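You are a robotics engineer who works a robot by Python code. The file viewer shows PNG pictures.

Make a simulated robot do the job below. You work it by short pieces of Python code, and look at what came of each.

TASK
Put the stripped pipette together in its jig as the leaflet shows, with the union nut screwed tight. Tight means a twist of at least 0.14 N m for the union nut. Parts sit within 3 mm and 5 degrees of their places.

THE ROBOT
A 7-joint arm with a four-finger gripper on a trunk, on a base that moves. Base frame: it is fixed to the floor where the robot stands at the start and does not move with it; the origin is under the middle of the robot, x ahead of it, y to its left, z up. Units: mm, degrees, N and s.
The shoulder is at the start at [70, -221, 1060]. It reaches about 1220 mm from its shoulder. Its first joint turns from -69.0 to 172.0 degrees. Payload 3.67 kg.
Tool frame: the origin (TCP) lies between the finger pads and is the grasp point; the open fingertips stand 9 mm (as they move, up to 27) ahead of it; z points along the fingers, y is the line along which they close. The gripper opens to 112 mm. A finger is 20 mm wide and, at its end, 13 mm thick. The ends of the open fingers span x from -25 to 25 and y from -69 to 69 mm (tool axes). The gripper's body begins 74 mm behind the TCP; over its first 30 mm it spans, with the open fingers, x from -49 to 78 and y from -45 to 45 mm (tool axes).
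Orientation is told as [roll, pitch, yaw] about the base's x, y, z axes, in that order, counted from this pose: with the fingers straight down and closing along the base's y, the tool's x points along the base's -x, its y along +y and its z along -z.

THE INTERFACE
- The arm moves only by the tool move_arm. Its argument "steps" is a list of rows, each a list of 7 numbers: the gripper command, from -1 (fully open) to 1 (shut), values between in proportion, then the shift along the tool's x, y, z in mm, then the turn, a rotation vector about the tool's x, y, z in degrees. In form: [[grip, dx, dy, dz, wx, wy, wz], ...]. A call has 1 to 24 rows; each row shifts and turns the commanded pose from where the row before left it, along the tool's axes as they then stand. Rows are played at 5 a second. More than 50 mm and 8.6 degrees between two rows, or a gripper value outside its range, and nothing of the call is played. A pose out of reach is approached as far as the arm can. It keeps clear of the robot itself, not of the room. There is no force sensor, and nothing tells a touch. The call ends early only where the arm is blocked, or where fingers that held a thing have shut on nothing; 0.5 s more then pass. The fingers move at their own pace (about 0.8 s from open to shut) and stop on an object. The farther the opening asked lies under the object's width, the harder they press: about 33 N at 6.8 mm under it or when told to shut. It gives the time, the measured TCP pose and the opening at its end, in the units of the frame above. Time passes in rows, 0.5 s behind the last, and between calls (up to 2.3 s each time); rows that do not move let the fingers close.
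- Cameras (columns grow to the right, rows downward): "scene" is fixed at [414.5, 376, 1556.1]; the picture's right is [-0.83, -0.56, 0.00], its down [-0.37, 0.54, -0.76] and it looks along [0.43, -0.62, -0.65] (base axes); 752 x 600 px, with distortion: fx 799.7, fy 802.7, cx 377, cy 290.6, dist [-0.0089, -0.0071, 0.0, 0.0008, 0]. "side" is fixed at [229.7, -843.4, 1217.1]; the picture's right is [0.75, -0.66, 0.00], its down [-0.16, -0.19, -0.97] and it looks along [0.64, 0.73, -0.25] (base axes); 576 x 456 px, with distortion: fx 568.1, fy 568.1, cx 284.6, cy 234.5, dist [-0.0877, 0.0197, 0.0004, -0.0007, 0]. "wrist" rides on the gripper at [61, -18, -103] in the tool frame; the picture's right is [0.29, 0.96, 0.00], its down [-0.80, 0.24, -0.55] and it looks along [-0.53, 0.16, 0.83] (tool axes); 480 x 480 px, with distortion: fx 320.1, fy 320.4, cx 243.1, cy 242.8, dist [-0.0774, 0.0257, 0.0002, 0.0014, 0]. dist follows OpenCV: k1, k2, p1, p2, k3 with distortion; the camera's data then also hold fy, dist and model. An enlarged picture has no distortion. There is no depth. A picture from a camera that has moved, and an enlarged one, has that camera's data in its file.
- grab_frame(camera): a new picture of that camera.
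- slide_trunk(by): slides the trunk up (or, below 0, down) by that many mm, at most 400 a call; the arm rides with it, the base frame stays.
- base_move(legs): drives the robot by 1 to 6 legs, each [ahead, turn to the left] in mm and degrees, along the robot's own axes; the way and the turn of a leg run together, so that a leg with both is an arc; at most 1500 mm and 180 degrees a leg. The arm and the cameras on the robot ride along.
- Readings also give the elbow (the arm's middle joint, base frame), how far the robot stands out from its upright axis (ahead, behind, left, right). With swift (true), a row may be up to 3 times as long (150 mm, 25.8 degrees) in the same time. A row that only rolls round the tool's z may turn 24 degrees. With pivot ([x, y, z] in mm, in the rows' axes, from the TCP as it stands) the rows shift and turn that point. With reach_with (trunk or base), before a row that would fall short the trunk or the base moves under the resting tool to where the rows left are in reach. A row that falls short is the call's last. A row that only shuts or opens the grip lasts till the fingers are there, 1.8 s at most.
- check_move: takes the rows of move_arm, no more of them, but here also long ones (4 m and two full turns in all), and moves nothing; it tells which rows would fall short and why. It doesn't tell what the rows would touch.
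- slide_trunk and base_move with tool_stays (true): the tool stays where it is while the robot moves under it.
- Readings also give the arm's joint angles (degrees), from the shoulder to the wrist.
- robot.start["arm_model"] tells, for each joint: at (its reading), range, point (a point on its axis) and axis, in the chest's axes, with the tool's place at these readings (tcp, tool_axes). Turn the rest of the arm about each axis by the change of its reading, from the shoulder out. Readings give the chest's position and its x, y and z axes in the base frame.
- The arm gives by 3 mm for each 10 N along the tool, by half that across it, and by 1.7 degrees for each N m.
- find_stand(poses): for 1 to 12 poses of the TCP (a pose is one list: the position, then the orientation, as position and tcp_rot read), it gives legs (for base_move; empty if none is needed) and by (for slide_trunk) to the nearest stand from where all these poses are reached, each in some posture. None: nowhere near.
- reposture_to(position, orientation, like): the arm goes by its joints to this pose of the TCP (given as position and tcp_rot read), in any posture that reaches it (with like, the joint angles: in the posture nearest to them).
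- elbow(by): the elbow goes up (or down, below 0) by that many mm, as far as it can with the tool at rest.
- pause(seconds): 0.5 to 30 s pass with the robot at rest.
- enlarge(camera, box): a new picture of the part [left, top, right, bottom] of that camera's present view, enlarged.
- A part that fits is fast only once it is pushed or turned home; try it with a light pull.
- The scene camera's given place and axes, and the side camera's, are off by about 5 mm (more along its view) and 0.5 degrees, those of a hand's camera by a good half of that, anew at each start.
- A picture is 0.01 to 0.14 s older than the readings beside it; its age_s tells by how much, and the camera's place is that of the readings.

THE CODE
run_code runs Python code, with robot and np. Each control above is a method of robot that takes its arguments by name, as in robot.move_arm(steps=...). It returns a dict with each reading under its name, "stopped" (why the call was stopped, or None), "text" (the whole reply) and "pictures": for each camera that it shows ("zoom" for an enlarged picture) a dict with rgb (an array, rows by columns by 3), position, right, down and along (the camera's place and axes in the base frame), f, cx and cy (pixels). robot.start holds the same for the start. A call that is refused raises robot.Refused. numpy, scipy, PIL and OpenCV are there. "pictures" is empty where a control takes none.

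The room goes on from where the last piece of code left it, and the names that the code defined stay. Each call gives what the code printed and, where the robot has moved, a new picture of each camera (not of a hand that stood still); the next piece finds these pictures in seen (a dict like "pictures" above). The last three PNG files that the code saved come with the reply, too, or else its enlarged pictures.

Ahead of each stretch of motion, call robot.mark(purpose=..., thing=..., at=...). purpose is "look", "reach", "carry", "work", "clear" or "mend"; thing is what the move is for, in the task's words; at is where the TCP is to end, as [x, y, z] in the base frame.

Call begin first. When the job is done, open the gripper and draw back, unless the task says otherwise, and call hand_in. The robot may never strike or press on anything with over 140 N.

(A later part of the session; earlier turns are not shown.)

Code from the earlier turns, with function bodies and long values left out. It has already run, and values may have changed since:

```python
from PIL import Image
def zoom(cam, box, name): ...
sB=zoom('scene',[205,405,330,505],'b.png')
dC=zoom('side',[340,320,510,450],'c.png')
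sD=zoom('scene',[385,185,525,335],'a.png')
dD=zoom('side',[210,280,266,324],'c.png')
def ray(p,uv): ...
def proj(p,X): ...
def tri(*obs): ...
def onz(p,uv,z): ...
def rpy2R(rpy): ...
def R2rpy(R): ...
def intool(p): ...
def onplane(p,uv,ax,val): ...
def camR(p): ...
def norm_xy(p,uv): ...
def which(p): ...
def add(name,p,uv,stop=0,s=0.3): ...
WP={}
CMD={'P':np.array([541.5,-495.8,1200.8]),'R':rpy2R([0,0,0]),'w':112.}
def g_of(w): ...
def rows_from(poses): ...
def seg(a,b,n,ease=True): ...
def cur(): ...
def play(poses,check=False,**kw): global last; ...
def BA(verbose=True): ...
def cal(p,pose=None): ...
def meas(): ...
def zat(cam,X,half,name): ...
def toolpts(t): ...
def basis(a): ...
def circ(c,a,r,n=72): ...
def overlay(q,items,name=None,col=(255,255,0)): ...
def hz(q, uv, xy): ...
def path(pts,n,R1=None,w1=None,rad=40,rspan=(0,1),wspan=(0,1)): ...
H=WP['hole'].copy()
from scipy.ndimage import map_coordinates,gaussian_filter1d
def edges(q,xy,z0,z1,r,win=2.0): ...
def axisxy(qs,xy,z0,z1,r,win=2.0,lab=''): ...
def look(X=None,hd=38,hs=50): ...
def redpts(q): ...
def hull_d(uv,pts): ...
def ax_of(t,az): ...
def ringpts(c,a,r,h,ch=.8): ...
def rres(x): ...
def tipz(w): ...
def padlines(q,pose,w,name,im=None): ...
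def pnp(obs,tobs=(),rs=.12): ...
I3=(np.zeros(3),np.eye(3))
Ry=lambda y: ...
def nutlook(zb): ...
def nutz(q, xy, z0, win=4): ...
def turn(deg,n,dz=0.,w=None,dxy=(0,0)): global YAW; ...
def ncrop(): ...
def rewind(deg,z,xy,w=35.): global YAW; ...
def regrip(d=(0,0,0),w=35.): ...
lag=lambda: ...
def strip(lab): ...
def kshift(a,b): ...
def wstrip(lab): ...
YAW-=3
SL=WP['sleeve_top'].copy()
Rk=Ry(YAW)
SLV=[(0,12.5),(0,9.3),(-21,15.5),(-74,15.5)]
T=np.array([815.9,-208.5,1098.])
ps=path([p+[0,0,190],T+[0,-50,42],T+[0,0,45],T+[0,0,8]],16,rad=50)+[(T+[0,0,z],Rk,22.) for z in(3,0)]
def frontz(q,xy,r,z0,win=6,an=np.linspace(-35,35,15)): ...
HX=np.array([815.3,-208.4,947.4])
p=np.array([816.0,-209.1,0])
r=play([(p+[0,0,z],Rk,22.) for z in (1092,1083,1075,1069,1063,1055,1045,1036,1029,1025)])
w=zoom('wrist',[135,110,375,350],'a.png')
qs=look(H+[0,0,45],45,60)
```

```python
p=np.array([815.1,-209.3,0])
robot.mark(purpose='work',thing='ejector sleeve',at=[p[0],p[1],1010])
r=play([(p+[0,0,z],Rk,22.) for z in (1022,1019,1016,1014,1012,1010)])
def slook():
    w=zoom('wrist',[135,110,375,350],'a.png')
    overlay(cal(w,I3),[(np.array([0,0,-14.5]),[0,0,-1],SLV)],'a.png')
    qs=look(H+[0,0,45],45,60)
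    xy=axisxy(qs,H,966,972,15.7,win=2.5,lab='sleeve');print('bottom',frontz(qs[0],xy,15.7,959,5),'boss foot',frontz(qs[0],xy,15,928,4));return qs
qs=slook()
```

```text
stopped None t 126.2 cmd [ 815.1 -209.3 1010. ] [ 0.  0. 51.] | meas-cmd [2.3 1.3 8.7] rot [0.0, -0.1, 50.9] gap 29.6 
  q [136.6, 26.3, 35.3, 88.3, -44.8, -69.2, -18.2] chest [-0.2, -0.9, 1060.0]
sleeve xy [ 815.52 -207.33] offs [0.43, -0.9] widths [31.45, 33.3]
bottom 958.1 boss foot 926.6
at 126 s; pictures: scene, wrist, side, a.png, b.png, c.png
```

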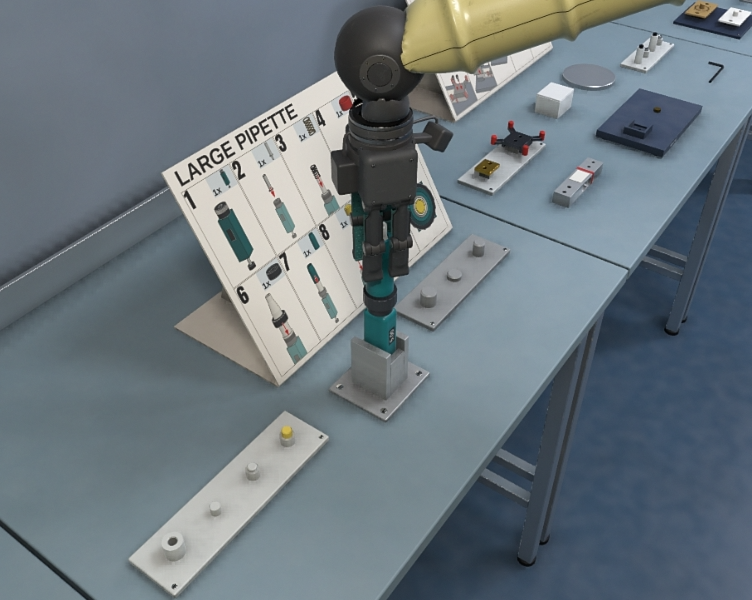

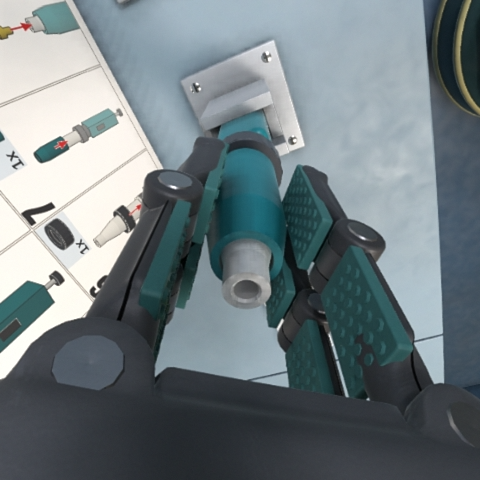

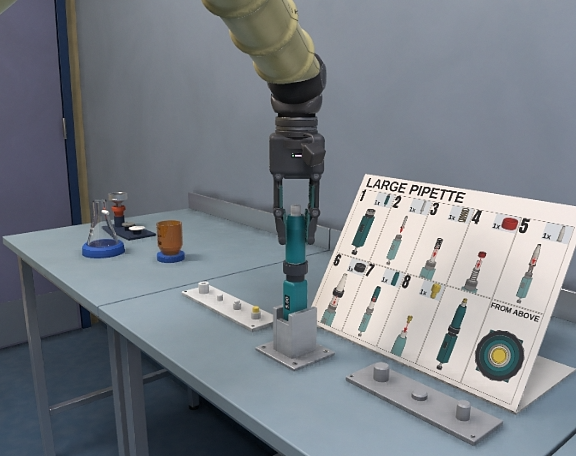

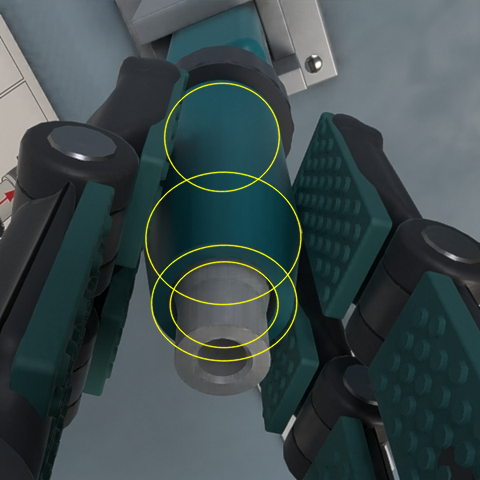

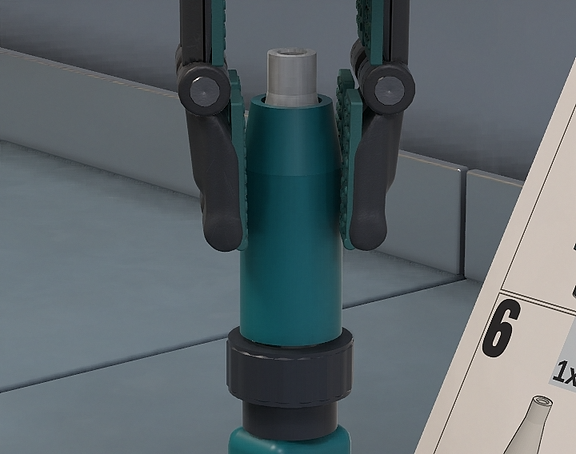

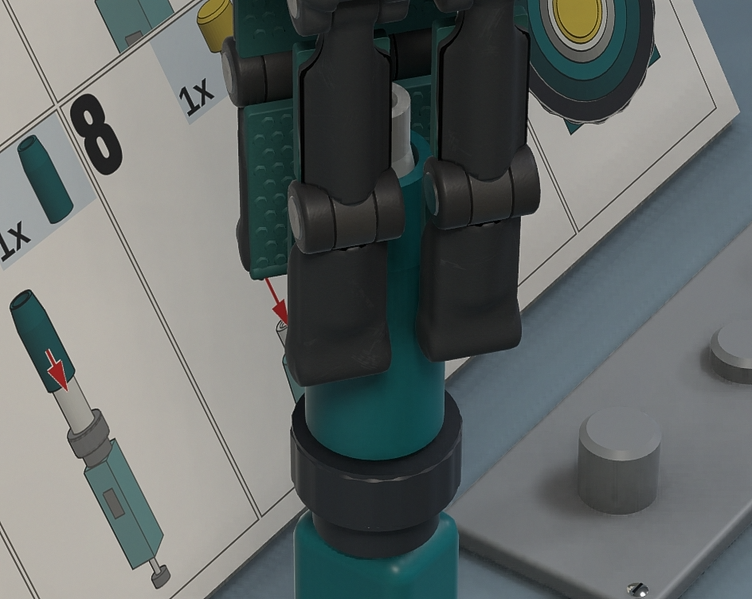

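```python
def joint(name='a.png'):
    ims=[robot.enlarge(camera='side',box=[275,250,315,282])['pictures']['zoom'] for _ in range(2)]
    im=np.mean([i['rgb'] for i in ims],0);q=cal(ims[0]);q['rgb']=np.clip(255*(im/150)**0.8,0,255).astype(np.uint8);Image.fromarray(q['rgb']).save(name);return q
q=joint();xy=[815.3,-207.6]
for z in (958,957,956,955): print(z,proj(q,[xy[0]-15.7*.677,xy[1]-15.7*.736,z]),proj(q,[xy[0]-19*.677,xy[1]-19*.736,z]))
zoom('side',[428,292,484,356],'b.png');zoom('scene',[368,188,412,252],'c.png');
```

```text
958 [[294.03 193.71]] [[293.91 202.73]]
957 [[294.02 202.47]] [[293.9  211.51]]
956 [[294.01 211.22]] [[293.89 220.29]]
955 [[294.   219.96]] [[293.88 229.06]]
at 126 s; pictures: a.png, b.png, c.png
```

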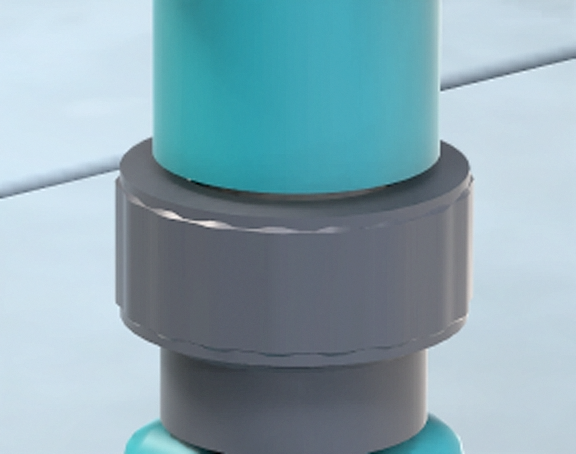

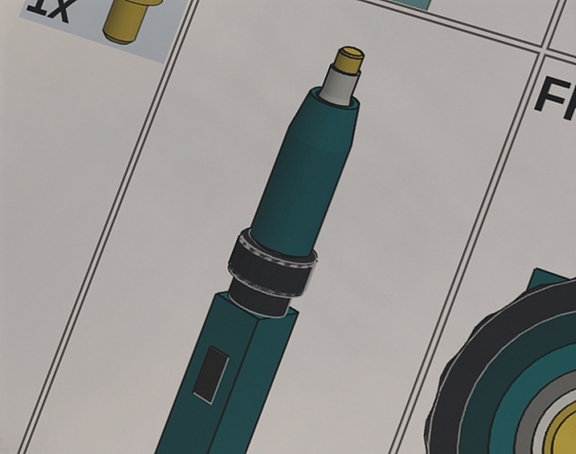

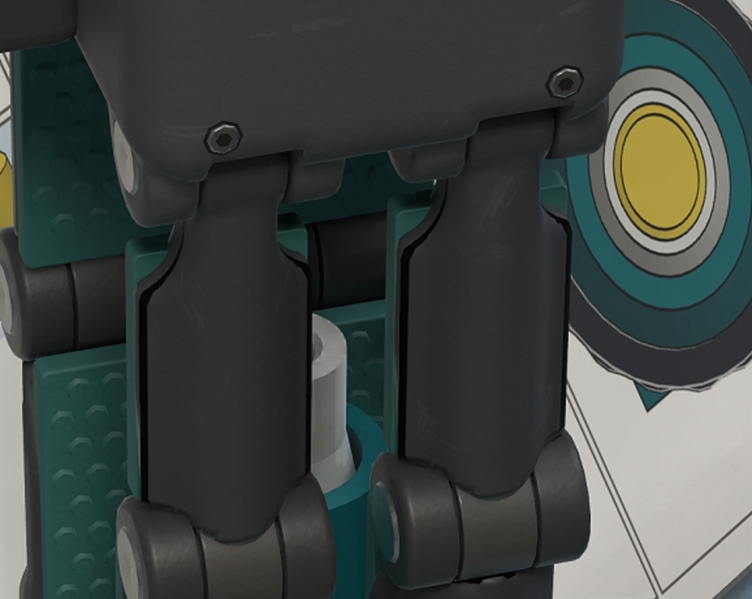

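```python
p=np.array([815.1,-209.3,0])
robot.mark(purpose='work',thing='ejector sleeve',at=[p[0],p[1],1019.5])
r=play([(p+[0,0,z],Rk,22.) for z in (1014,1017,1019.5)])
qs=slook();joint();
```

```text
stopped None t 127.2 cmd [ 815.1 -209.3 1019.5] [ 0.  0. 51.] | meas-cmd [1.6 1.5 1. ] rot [0.1, 0.0, 50.9] gap 29.6 
  q [136.6, 26.6, 35.9, 88.3, -45.2, -69.7, -17.9] chest [0.2, -0.8, 1060.6]
sleeve xy [ 814.99 -207.8 ] offs [0.35, -0.2] widths [31.5, 32.1]
bottom 954.35 boss foot 928.1
at 127 s; pictures: scene, wrist, side, b.png, c.png, a.png
```

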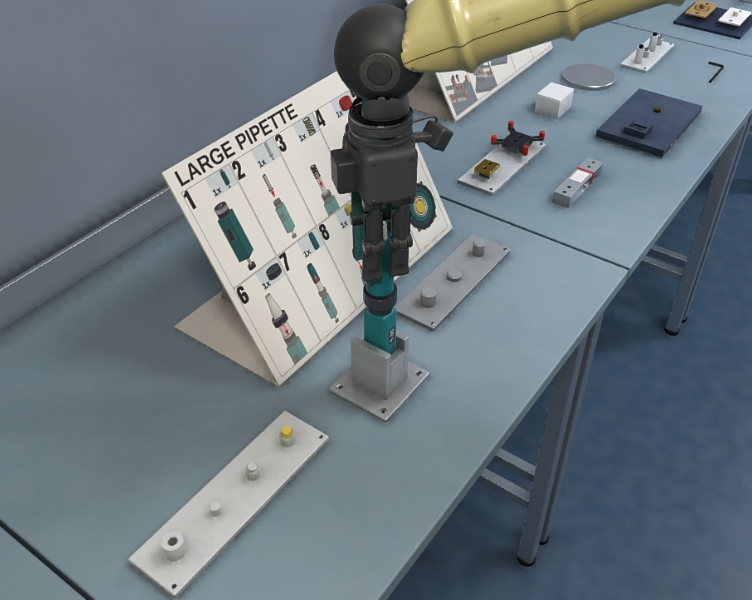

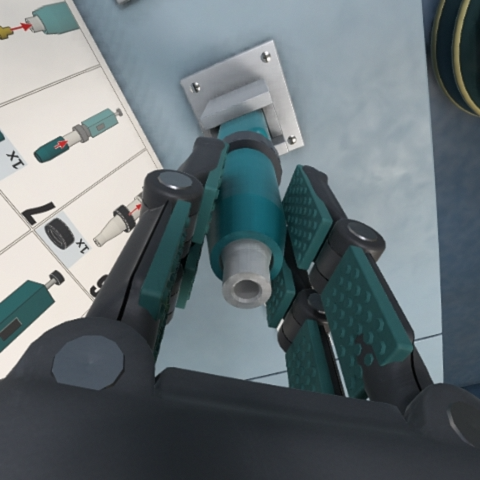

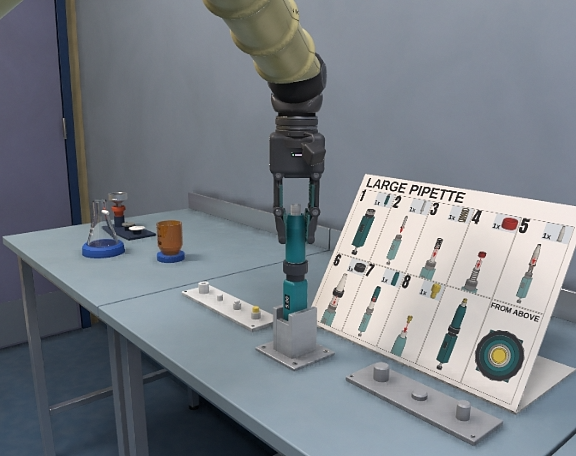

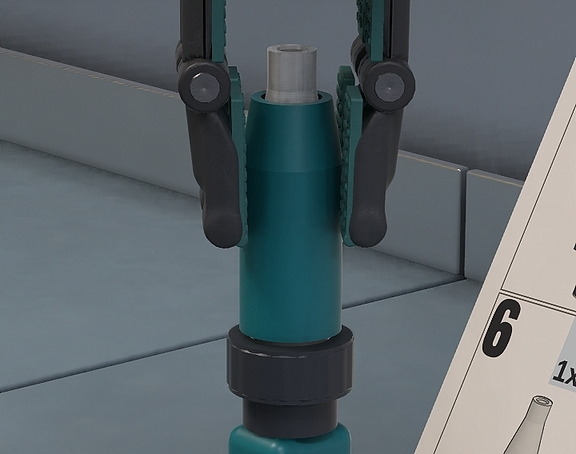

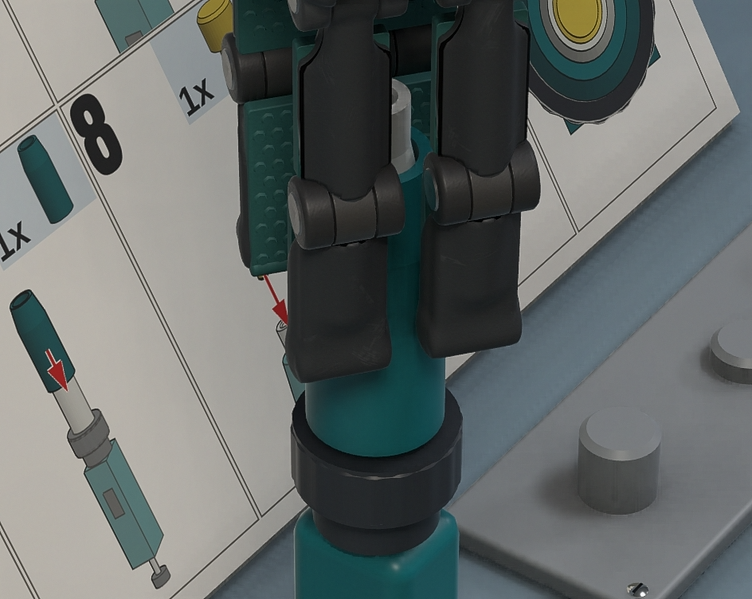

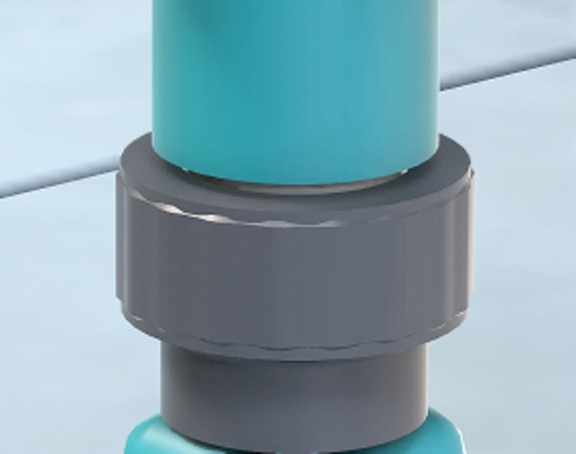

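```python
r=play([(p+[0,0,z],Rk,22.) for z in (1020.5,1021.5)])
qs=slook();joint();
```

```text
stopped None t 127.9 cmd [ 815.1 -209.3 1021.5] [ 0.  0. 51.] | meas-cmd [1.3 0.8 1.9] rot [0.1, 0.0, 50.9] gap 29.6 
  q [136.7, 26.6, 35.9, 88.3, -45.1, -69.9, -18.0] chest [0.3, -0.8, 1060.7]
sleeve xy [ 814.93 -207.71] offs [0.25, -0.2] widths [31.5, 32.1]
bottom 957.65 boss foot 930.75
at 128 s; pictures: scene, wrist, side, b.png, c.png, a.png
```

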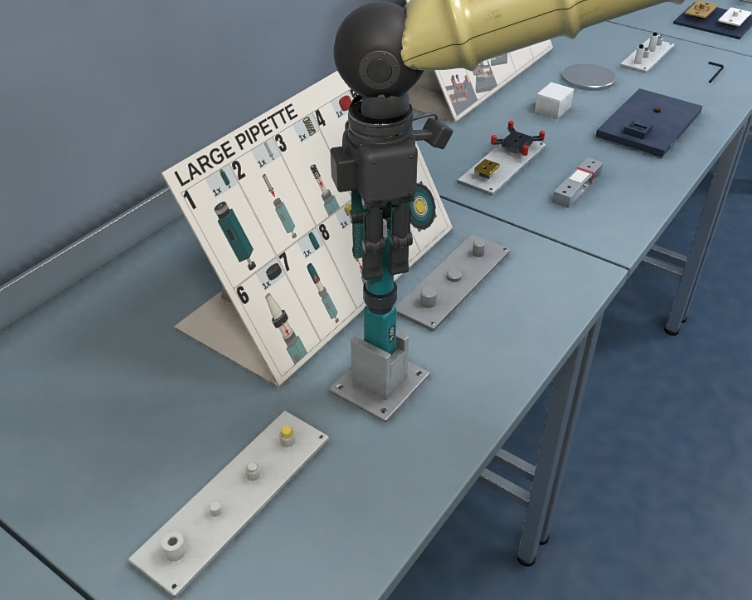

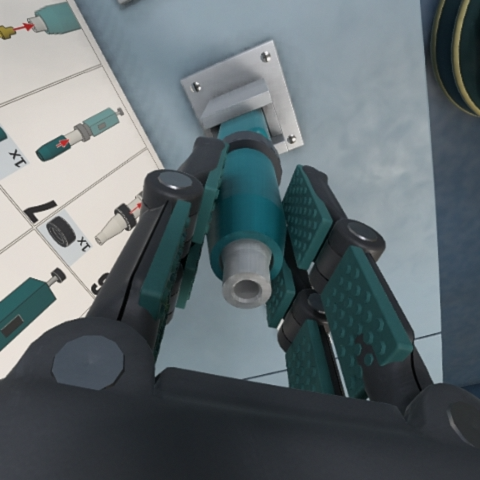

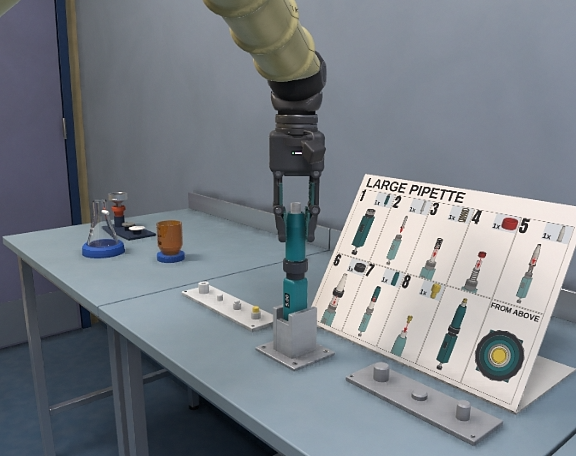

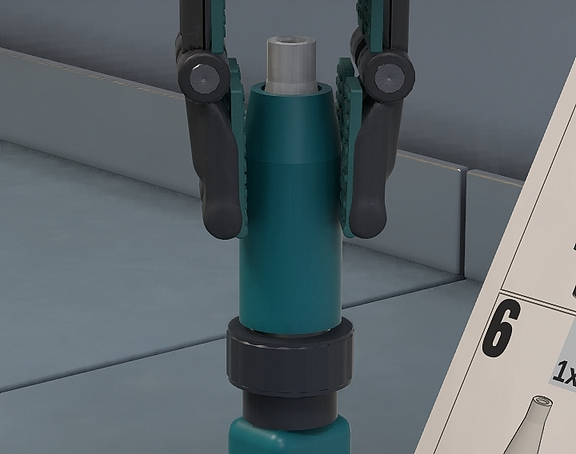

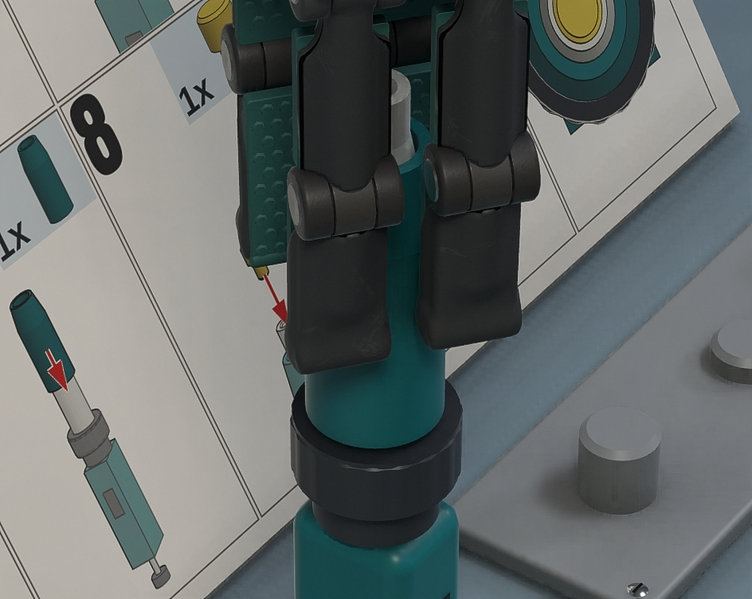

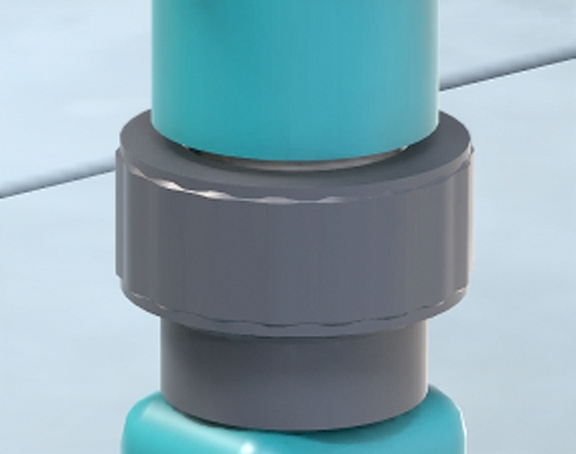

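```python
FI=WP['yel_top'].copy();print(FI);axisxy([cal(dD),cal(sB)],FI,822,826,6.1,win=1,lab='filter')
p=np.array([815.0,-209.2,0])
robot.mark(purpose='work',thing='ejector sleeve',at=[p[0],p[1],1016])
r=play([(p+[0,0,z],Rk,22.) for z in (1018.5,1016)])
robot.mark(purpose='clear',thing='ejector sleeve',at=[p[0],p[1],1090])
r=play([(p+[0,0,z],Rk,44.) for z in (1016.5,1024,1044,1068,1090)])
R34=Ry(34.4)
T=np.array([FI[0]+.6,FI[1]-1.0,847.3])
robot.mark(purpose='reach',thing='filter',at=list(T))
ps=path([p+[0,0,1110],T+[-5,-15,245],T+[0,0,150],T+[0,0,10]],13,R1=R34,w1=26.,rspan=(.1,.6),wspan=(.2,.6),rad=50)+[(T+[0,0,z],R34,26.) for z in(3,0)]
print(np.array([q[0] for q in ps]))
r=play(ps)
FIL=[(0,5.2),(-1,6.1),(-8.7,6.1),(-8.7,9)]
w=zoom('wrist',[185,140,305,260],'a.png')
overlay(cal(w,I3),[(np.array([0,0,19]),[0,0,-1],FIL)],'a.png')
qs=look(FI+[0,0,15])
```

```text
[846.92 -63.29 828.41]
filter xy [847.42 -63.22] offs [0.35, -0.4] widths [12.5, 12.5]
stopped None t 128.6 cmd [ 815.  -209.2 1016. ] [ 0.  0. 51.] | meas-cmd [1.6 2.6 4. ] rot [0.1, 0.0, 50.9] gap 29.6 
  q [136.5, 26.6, 35.8, 88.4, -45.1, -69.5, -17.9] chest [-0.1, -0.7, 1060.8]
stopped None t 130.5 cmd [ 815.  -209.2 1090. ] [ 0.  0. 51.] | meas-cmd [3.2 1.9 3.1] rot [0.2, 0.0, 51.0] gap 43.5 
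  q [139.7, 26.1, 37.5, 84.6, -42.6, -76.0, -19.8] chest [0.4, -1.1, 1060.6]
[[ 815.09 -208.76 1101.7 ]
 [ 819.02 -190.2  1106.01]
 [ 824.58 -163.97 1103.82]
 [ 831.2  -132.72 1099.58]
 [ 838.41  -99.23 1089.46]
 [ 843.86  -75.87 1060.62]
 [ 846.06  -68.69 1022.41]
 [ 847.18  -65.33  984.31]
 [ 847.52  -64.29  948.32]
 [ 847.52  -64.29  916.1 ]
 [ 847.52  -64.29  889.18]
 [ 847.52  -64.29  869.08]
 [ 847.52  -64.29  857.3 ]
 [ 847.52  -64.29  850.3 ]
 [ 847.52  -64.29  847.3 ]]
stopped None t 133.9 cmd [847.52 -64.29 847.3 ] [ 0.   0.  34.4] | meas-cmd [3.08 2.09 1.9 ] rot [-0.2, 0.3, 34.2] gap 25.1 
  q [123.9, 10.5, 32.9, 83.2, -41.1, -55.4, 4.2] chest [0.2, -0.9, 1061.1]
at 134 s; pictures: scene, wrist, side, a.png, b.png, c.png
```

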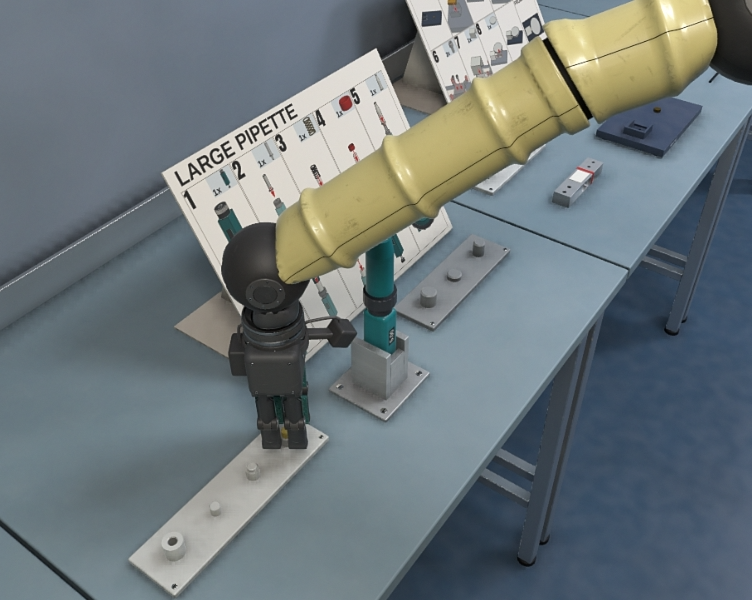

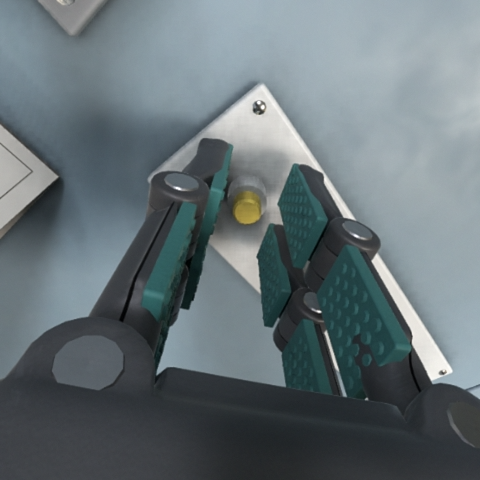

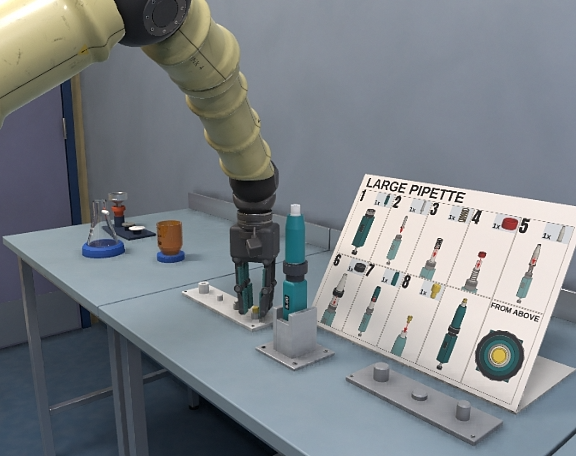

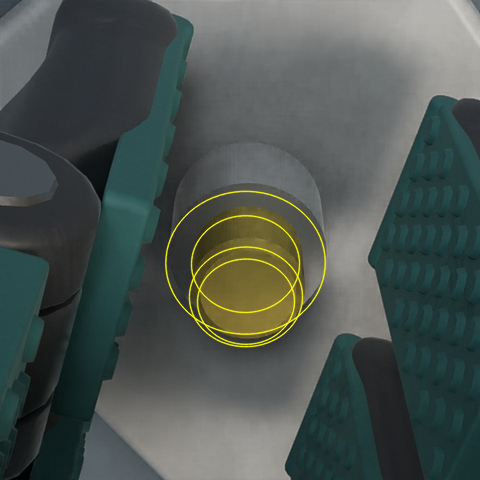

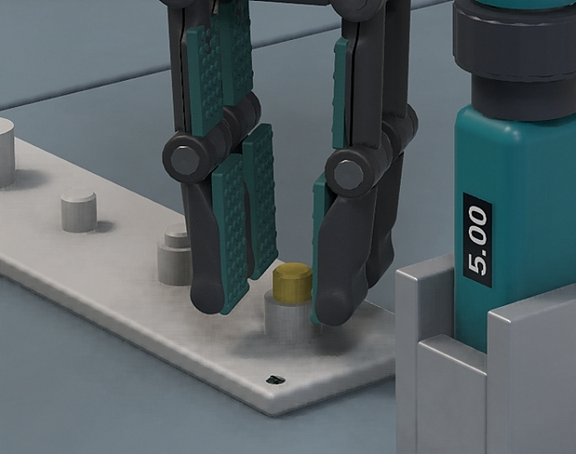

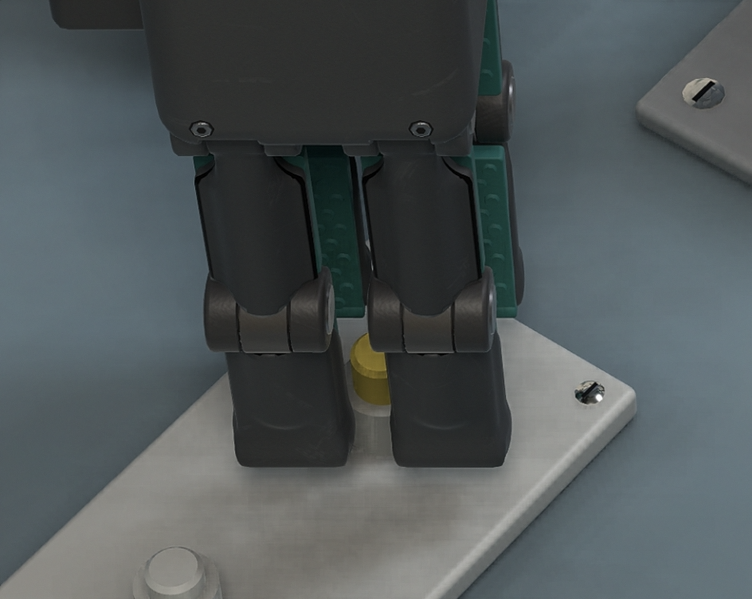

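```python
kz=tipz(26)-48.8
Pt,Rt=pnp([(w,(248,294),FI)],[(qs[0],(183,160),(25.8,26,kz)),(qs[0],(348,173),(25.8,-26,kz))])
ft=Rt.T@(FI-Pt);ft2=onplane(cal(w,I3),(248,294),2,ft[2]);print(ft,ft2)
assert abs(ft2[0])<2 and abs(ft2[1])<2 and abs(ft[2]-19)<2
p=CMD['P']+R34@np.array([ft2[0]*.8,ft2[1]*.8,ft[2]-18.6])
robot.mark(purpose='reach',thing='filter',at=list(p))
r=play([(p,R34,20.),(p,R34,13.),(p,R34,0.),(p,R34,0.)])
w=zoom('wrist',[185,140,305,260],'a.png')
overlay(cal(w,I3),[(np.array([0,0,18.6]),[0,0,-1],FIL)],'a.png')
qs=look(FI+[0,0,15])
```

```text
offset [-0.49  0.62  2.35 -0.    0.    0.  ] res [ 0.12 -0.03 -0.06 -0.15 -0.14  0.35 -0.16  0.21  0.78 -0.03  0.02  0.03]
[-0.12  0.37 21.25] [-0.14  0.34 21.25]
Traceback (most recent call last):
  File "code85", line 5, in <module>
    assert abs(ft2[0])<2 and abs(ft2[1])<2 and abs(ft[2]-19)<2
           ^^^^^^^^^^^^^^^^^^^^^^^^^^^^^^^^^^^^^^^^^^^^^^^^^^^
AssertionError
at 134 s; pictures: none, as the robot has not moved
```

```python
p=CMD['P']+R34@np.array([-.1,.25,2.2])
robot.mark(purpose='reach',thing='filter',at=list(p))
r=play([(p,R34,22.),(p,R34,14.),(p,R34,0.),(p,R34,0.)])
w=zoom('wrist',[185,140,305,260],'a.png')
overlay(cal(w,I3),[(np.array([0,0,19]),[0,0,-1],FIL)],'a.png')
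qs=look(FI+[0,0,15])
```

```text
stopped None t 135.0 cmd [847.47 -64.02 845.1 ] [ 0.   0.  34.4] | meas-cmd [2.23 2.12 2.3 ] rot [-0.1, 0.4, 34.2] gap 5.7 
  q [123.8, 10.5, 32.9, 83.2, -41.1, -55.3, 4.2] chest [0.2, -0.7, 1061.1]
at 135 s; pictures: scene, wrist, side, a.png, b.png, c.png
```

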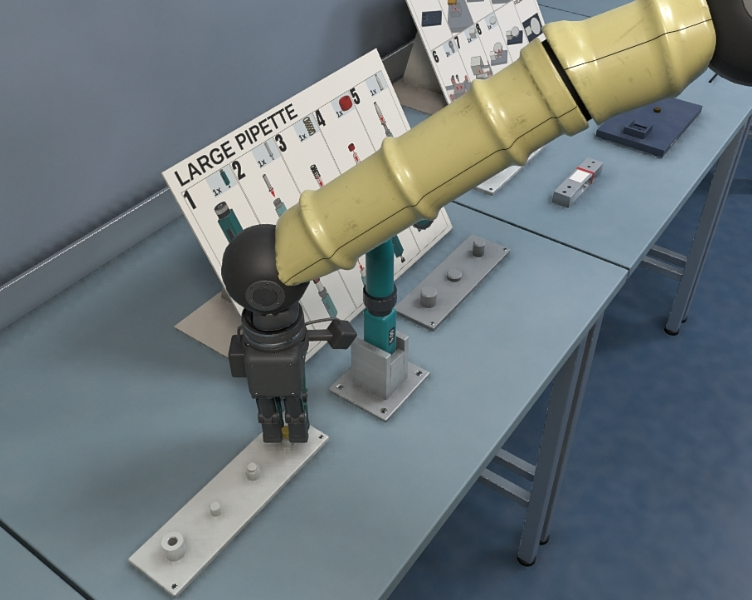

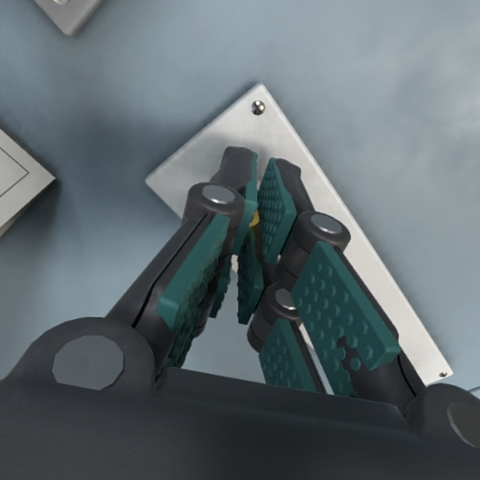

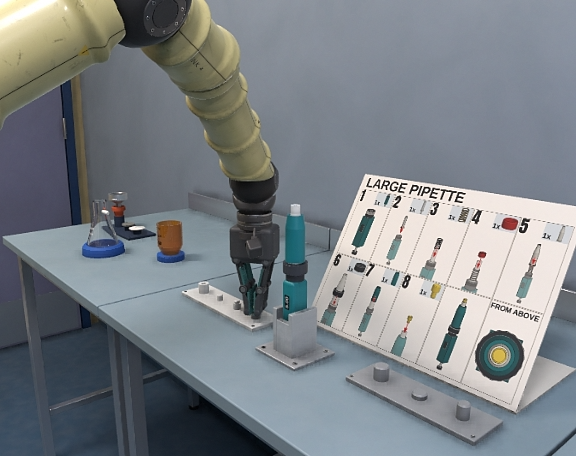

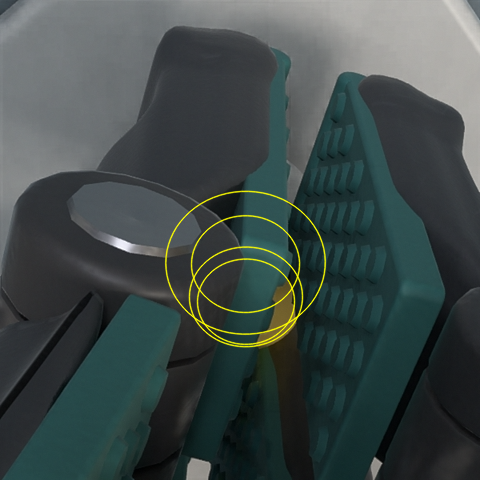

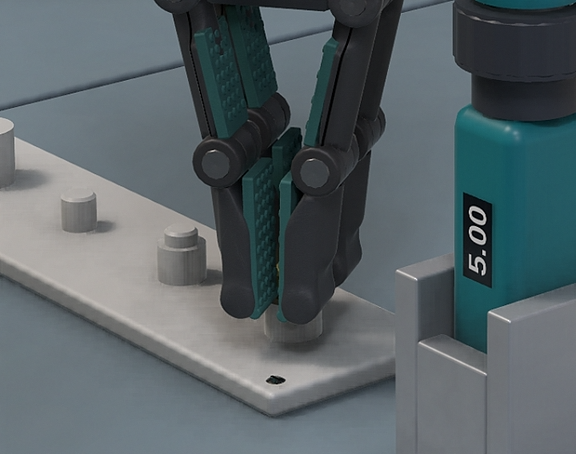

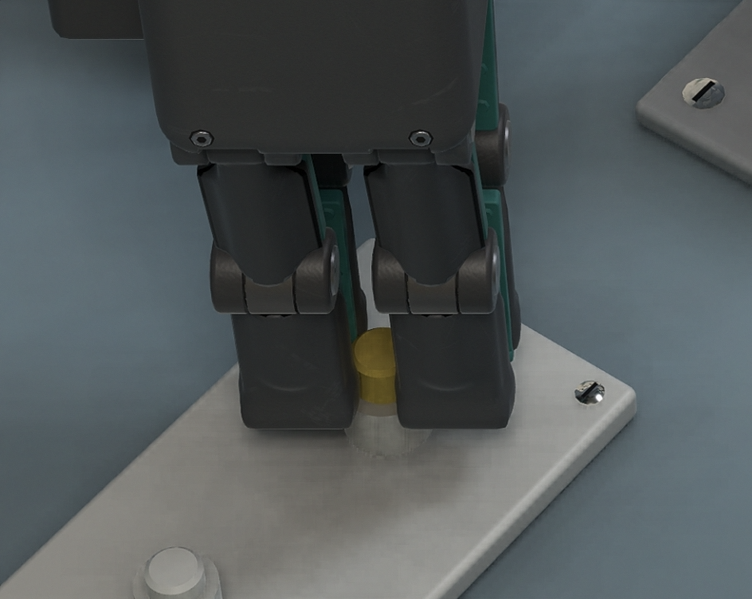

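```python
T=np.array([815.1,-209.0,1090.]);p=CMD['P'].copy()
robot.mark(purpose='carry',thing='filter',at=list(T))
ps=path([p+[0,0,210],T+[8,45,28],T+[0,0,28],T+[0,0,7]],15,rad=50)+[(T+[0,0,z],R34,0.) for z in(3,0)]
print(np.array([q[0] for q in ps]))
r=play(ps)
def flook():
    w=zoom('wrist',[185,140,305,260],'a.png')
    overlay(cal(w,I3),[(np.array([0,0,19]),[0,0,-1],FIL[:3])],'a.png')
    qs=look(H+[0,0,105],22,30);return qs
qs=flook()
axisxy(qs,H,1037,1043,7.5,win=1.5,lab='tip');axisxy(qs,H,1054,1057,3.8,win=1.5,lab='pin');
```

```text
[[ 847.47  -64.02  855.11]
 [ 847.47  -64.02  871.74]
 [ 847.47  -64.02  893.96]
 [ 847.47  -64.02  920.77]
 [ 847.47  -64.02  951.13]
 [ 847.47  -64.02  984.05]
 [ 847.27  -64.84 1018.45]
 [ 844.64  -75.63 1051.31]
 [ 839.1   -98.36 1076.27]
 [ 832.49 -125.46 1093.73]
 [ 826.36 -151.51 1108.06]
 [ 821.05 -176.21 1116.85]
 [ 817.07 -197.93 1117.05]
 [ 815.1  -209.   1107.01]
 [ 815.1  -209.   1097.  ]
 [ 815.1  -209.   1093.  ]
 [ 815.1  -209.   1090.  ]]
stopped None t 138.7 cmd [ 815.1 -209.  1090. ] [ 0.   0.  34.4] | meas-cmd [3.6 1.  1. ] rot [-0.1, 0.2, 34.2] gap 5.7 
  q [141.4, 23.8, 33.4, 84.6, -39.2, -73.9, -5.4] chest [0.3, -0.8, 1061.0]
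tip xy [ 815.08 -207.62] offs [0.3, -0.37] widths [15.0, 15.05]
pin xy [ 815.48 -207.18] offs [0.3, -0.95] widths [9.8, 6.9]
at 139 s; pictures: scene, wrist, side, a.png, b.png, c.png
```

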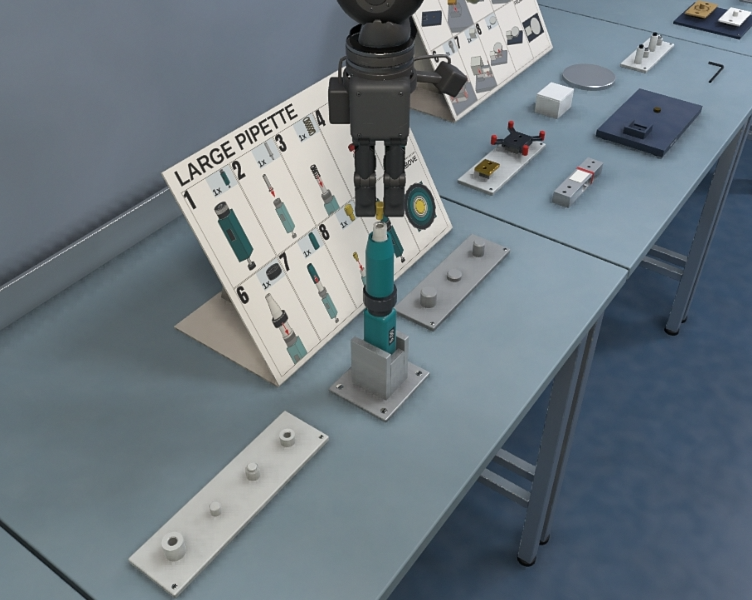

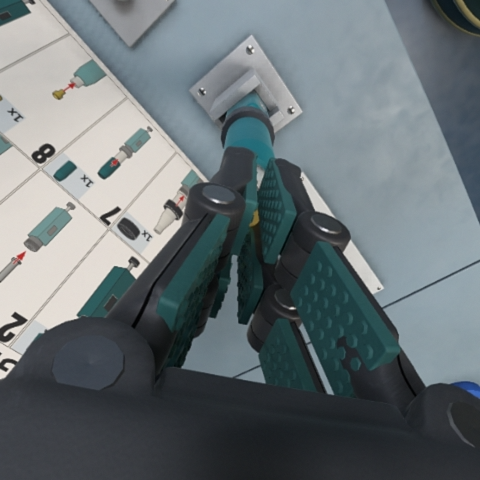

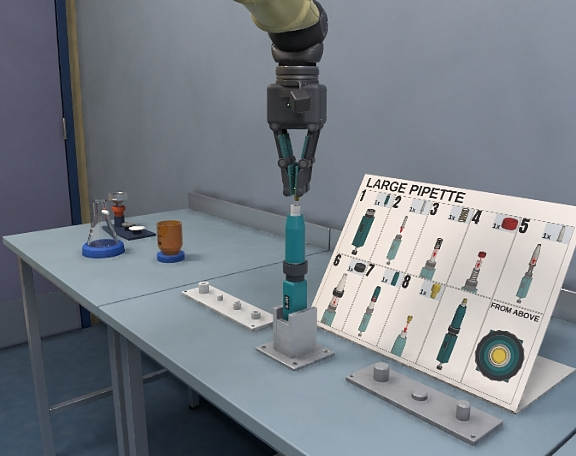

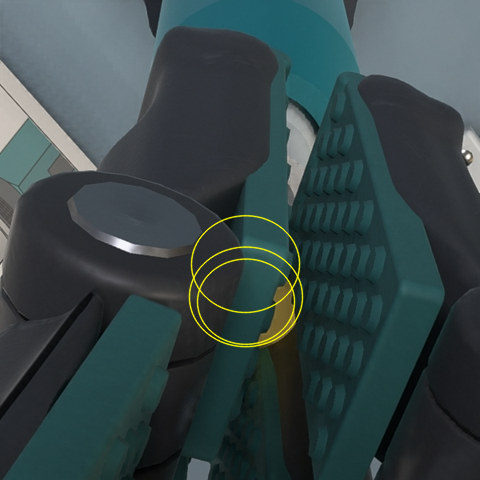

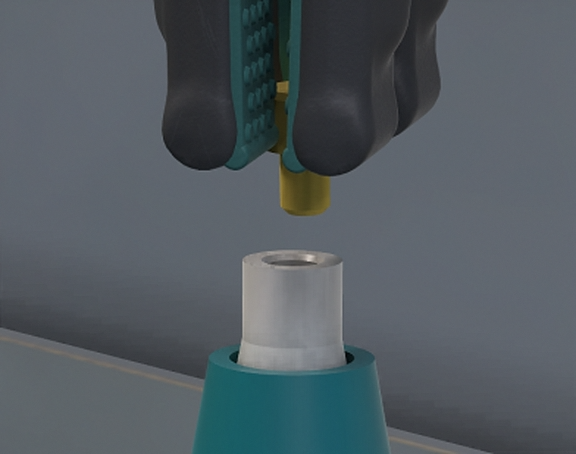

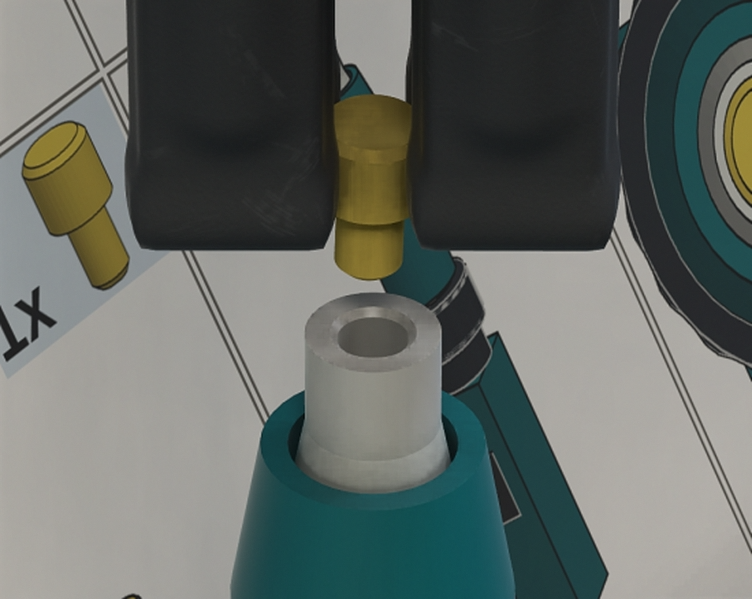

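```python
p=CMD['P']+[-1.2,1.0,0]
r=play([(p+[0,0,-z],R34,0.) for z in (2.5,5.3)])
qs=flook()
t=axisxy(qs,H,1037,1043,7.5,win=1.5,lab='tip');axisxy(qs,t,1051.5,1054,3.8,win=1.2,lab='pin');
```

```text
stopped None t 139.6 cmd [ 813.9 -208.  1084.7] [ 0.   0.  34.4] | meas-cmd [2.1 1.3 2.2] rot [-0.1, 0.0, 34.4] gap 5.7 
  q [141.2, 24.2, 33.9, 85.2, -40.0, -73.6, -4.8] chest [0.3, -0.9, 1060.5]
tip xy [ 815.08 -207.62] offs [0.3, -0.37] widths [15.0, 15.05]
pin xy [ 814.64 -207.73] offs [-0.25, 0.42] widths [7.5, 7.45]
at 140 s; pictures: scene, wrist, side, a.png, b.png, c.png
```

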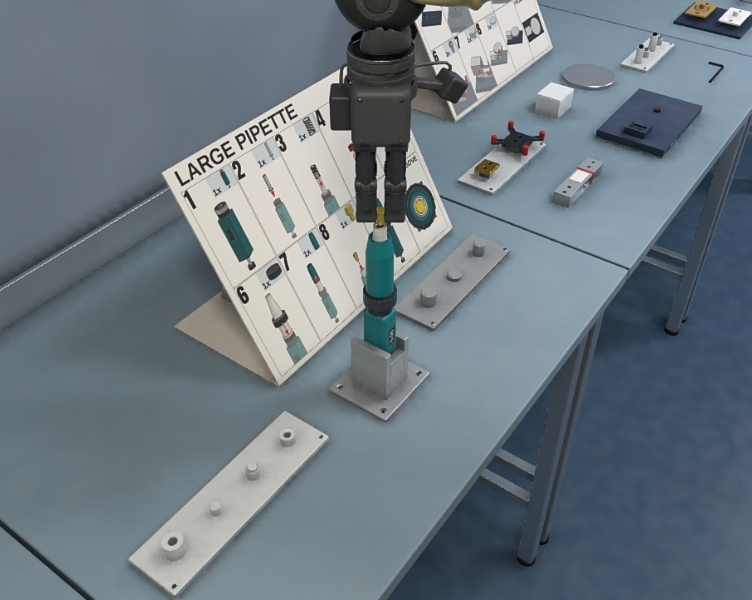

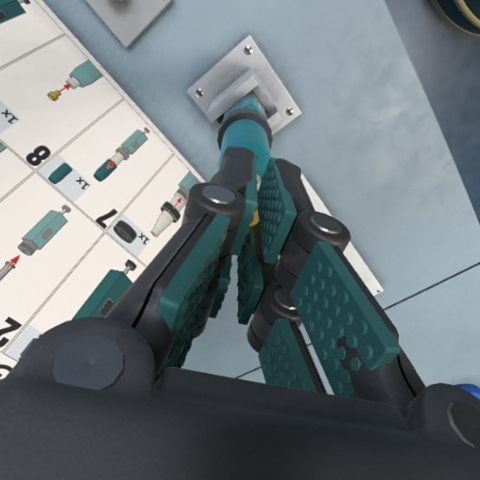

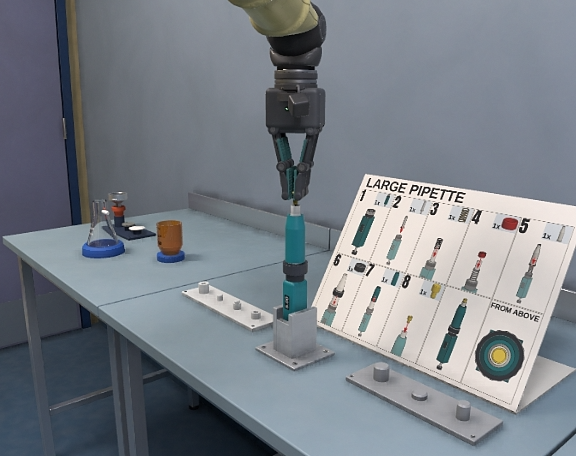

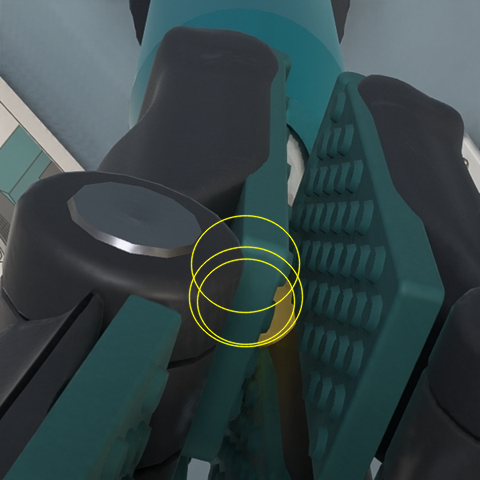

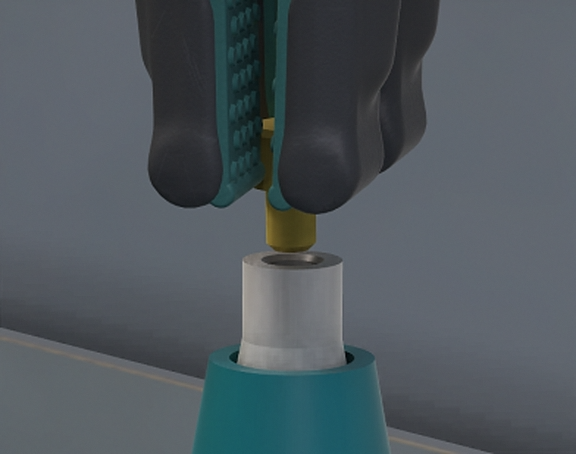

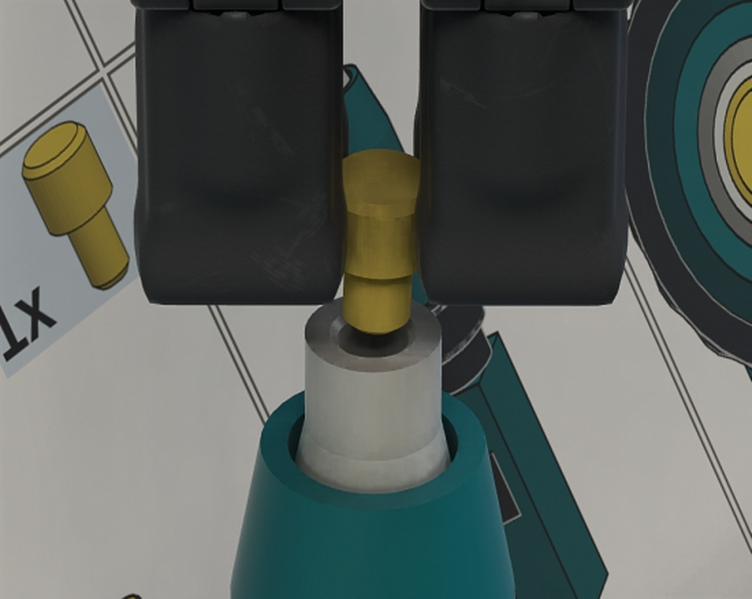

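```python
p=CMD['P']+[.35,.1,0]
robot.mark(purpose='carry',thing='filter',at=[p[0],p[1],1076])
r=play([(p+[0,0,-z],R34,0.) for z in (1,2.5,4,6,8.5)])
qs=flook()
t=axisxy(qs,H,1037,1043,7.5,win=1.5,lab='tip')
```

```text
stopped None t 140.8 cmd [ 814.25 -207.9  1076.2 ] [ 0.   0.  34.4] | meas-cmd [1.45 2.5  2.8 ] rot [-0.1, 0.1, 34.4] gap 5.7 
  q [140.8, 24.1, 33.6, 85.6, -40.1, -72.9, -4.6] chest [0.2, -0.9, 1060.5]
tip xy [ 814.94 -207.15] offs [-0.12, -0.52] widths [15.05, 15.05]
at 141 s; pictures: scene, wrist, side, a.png, b.png, c.png
```

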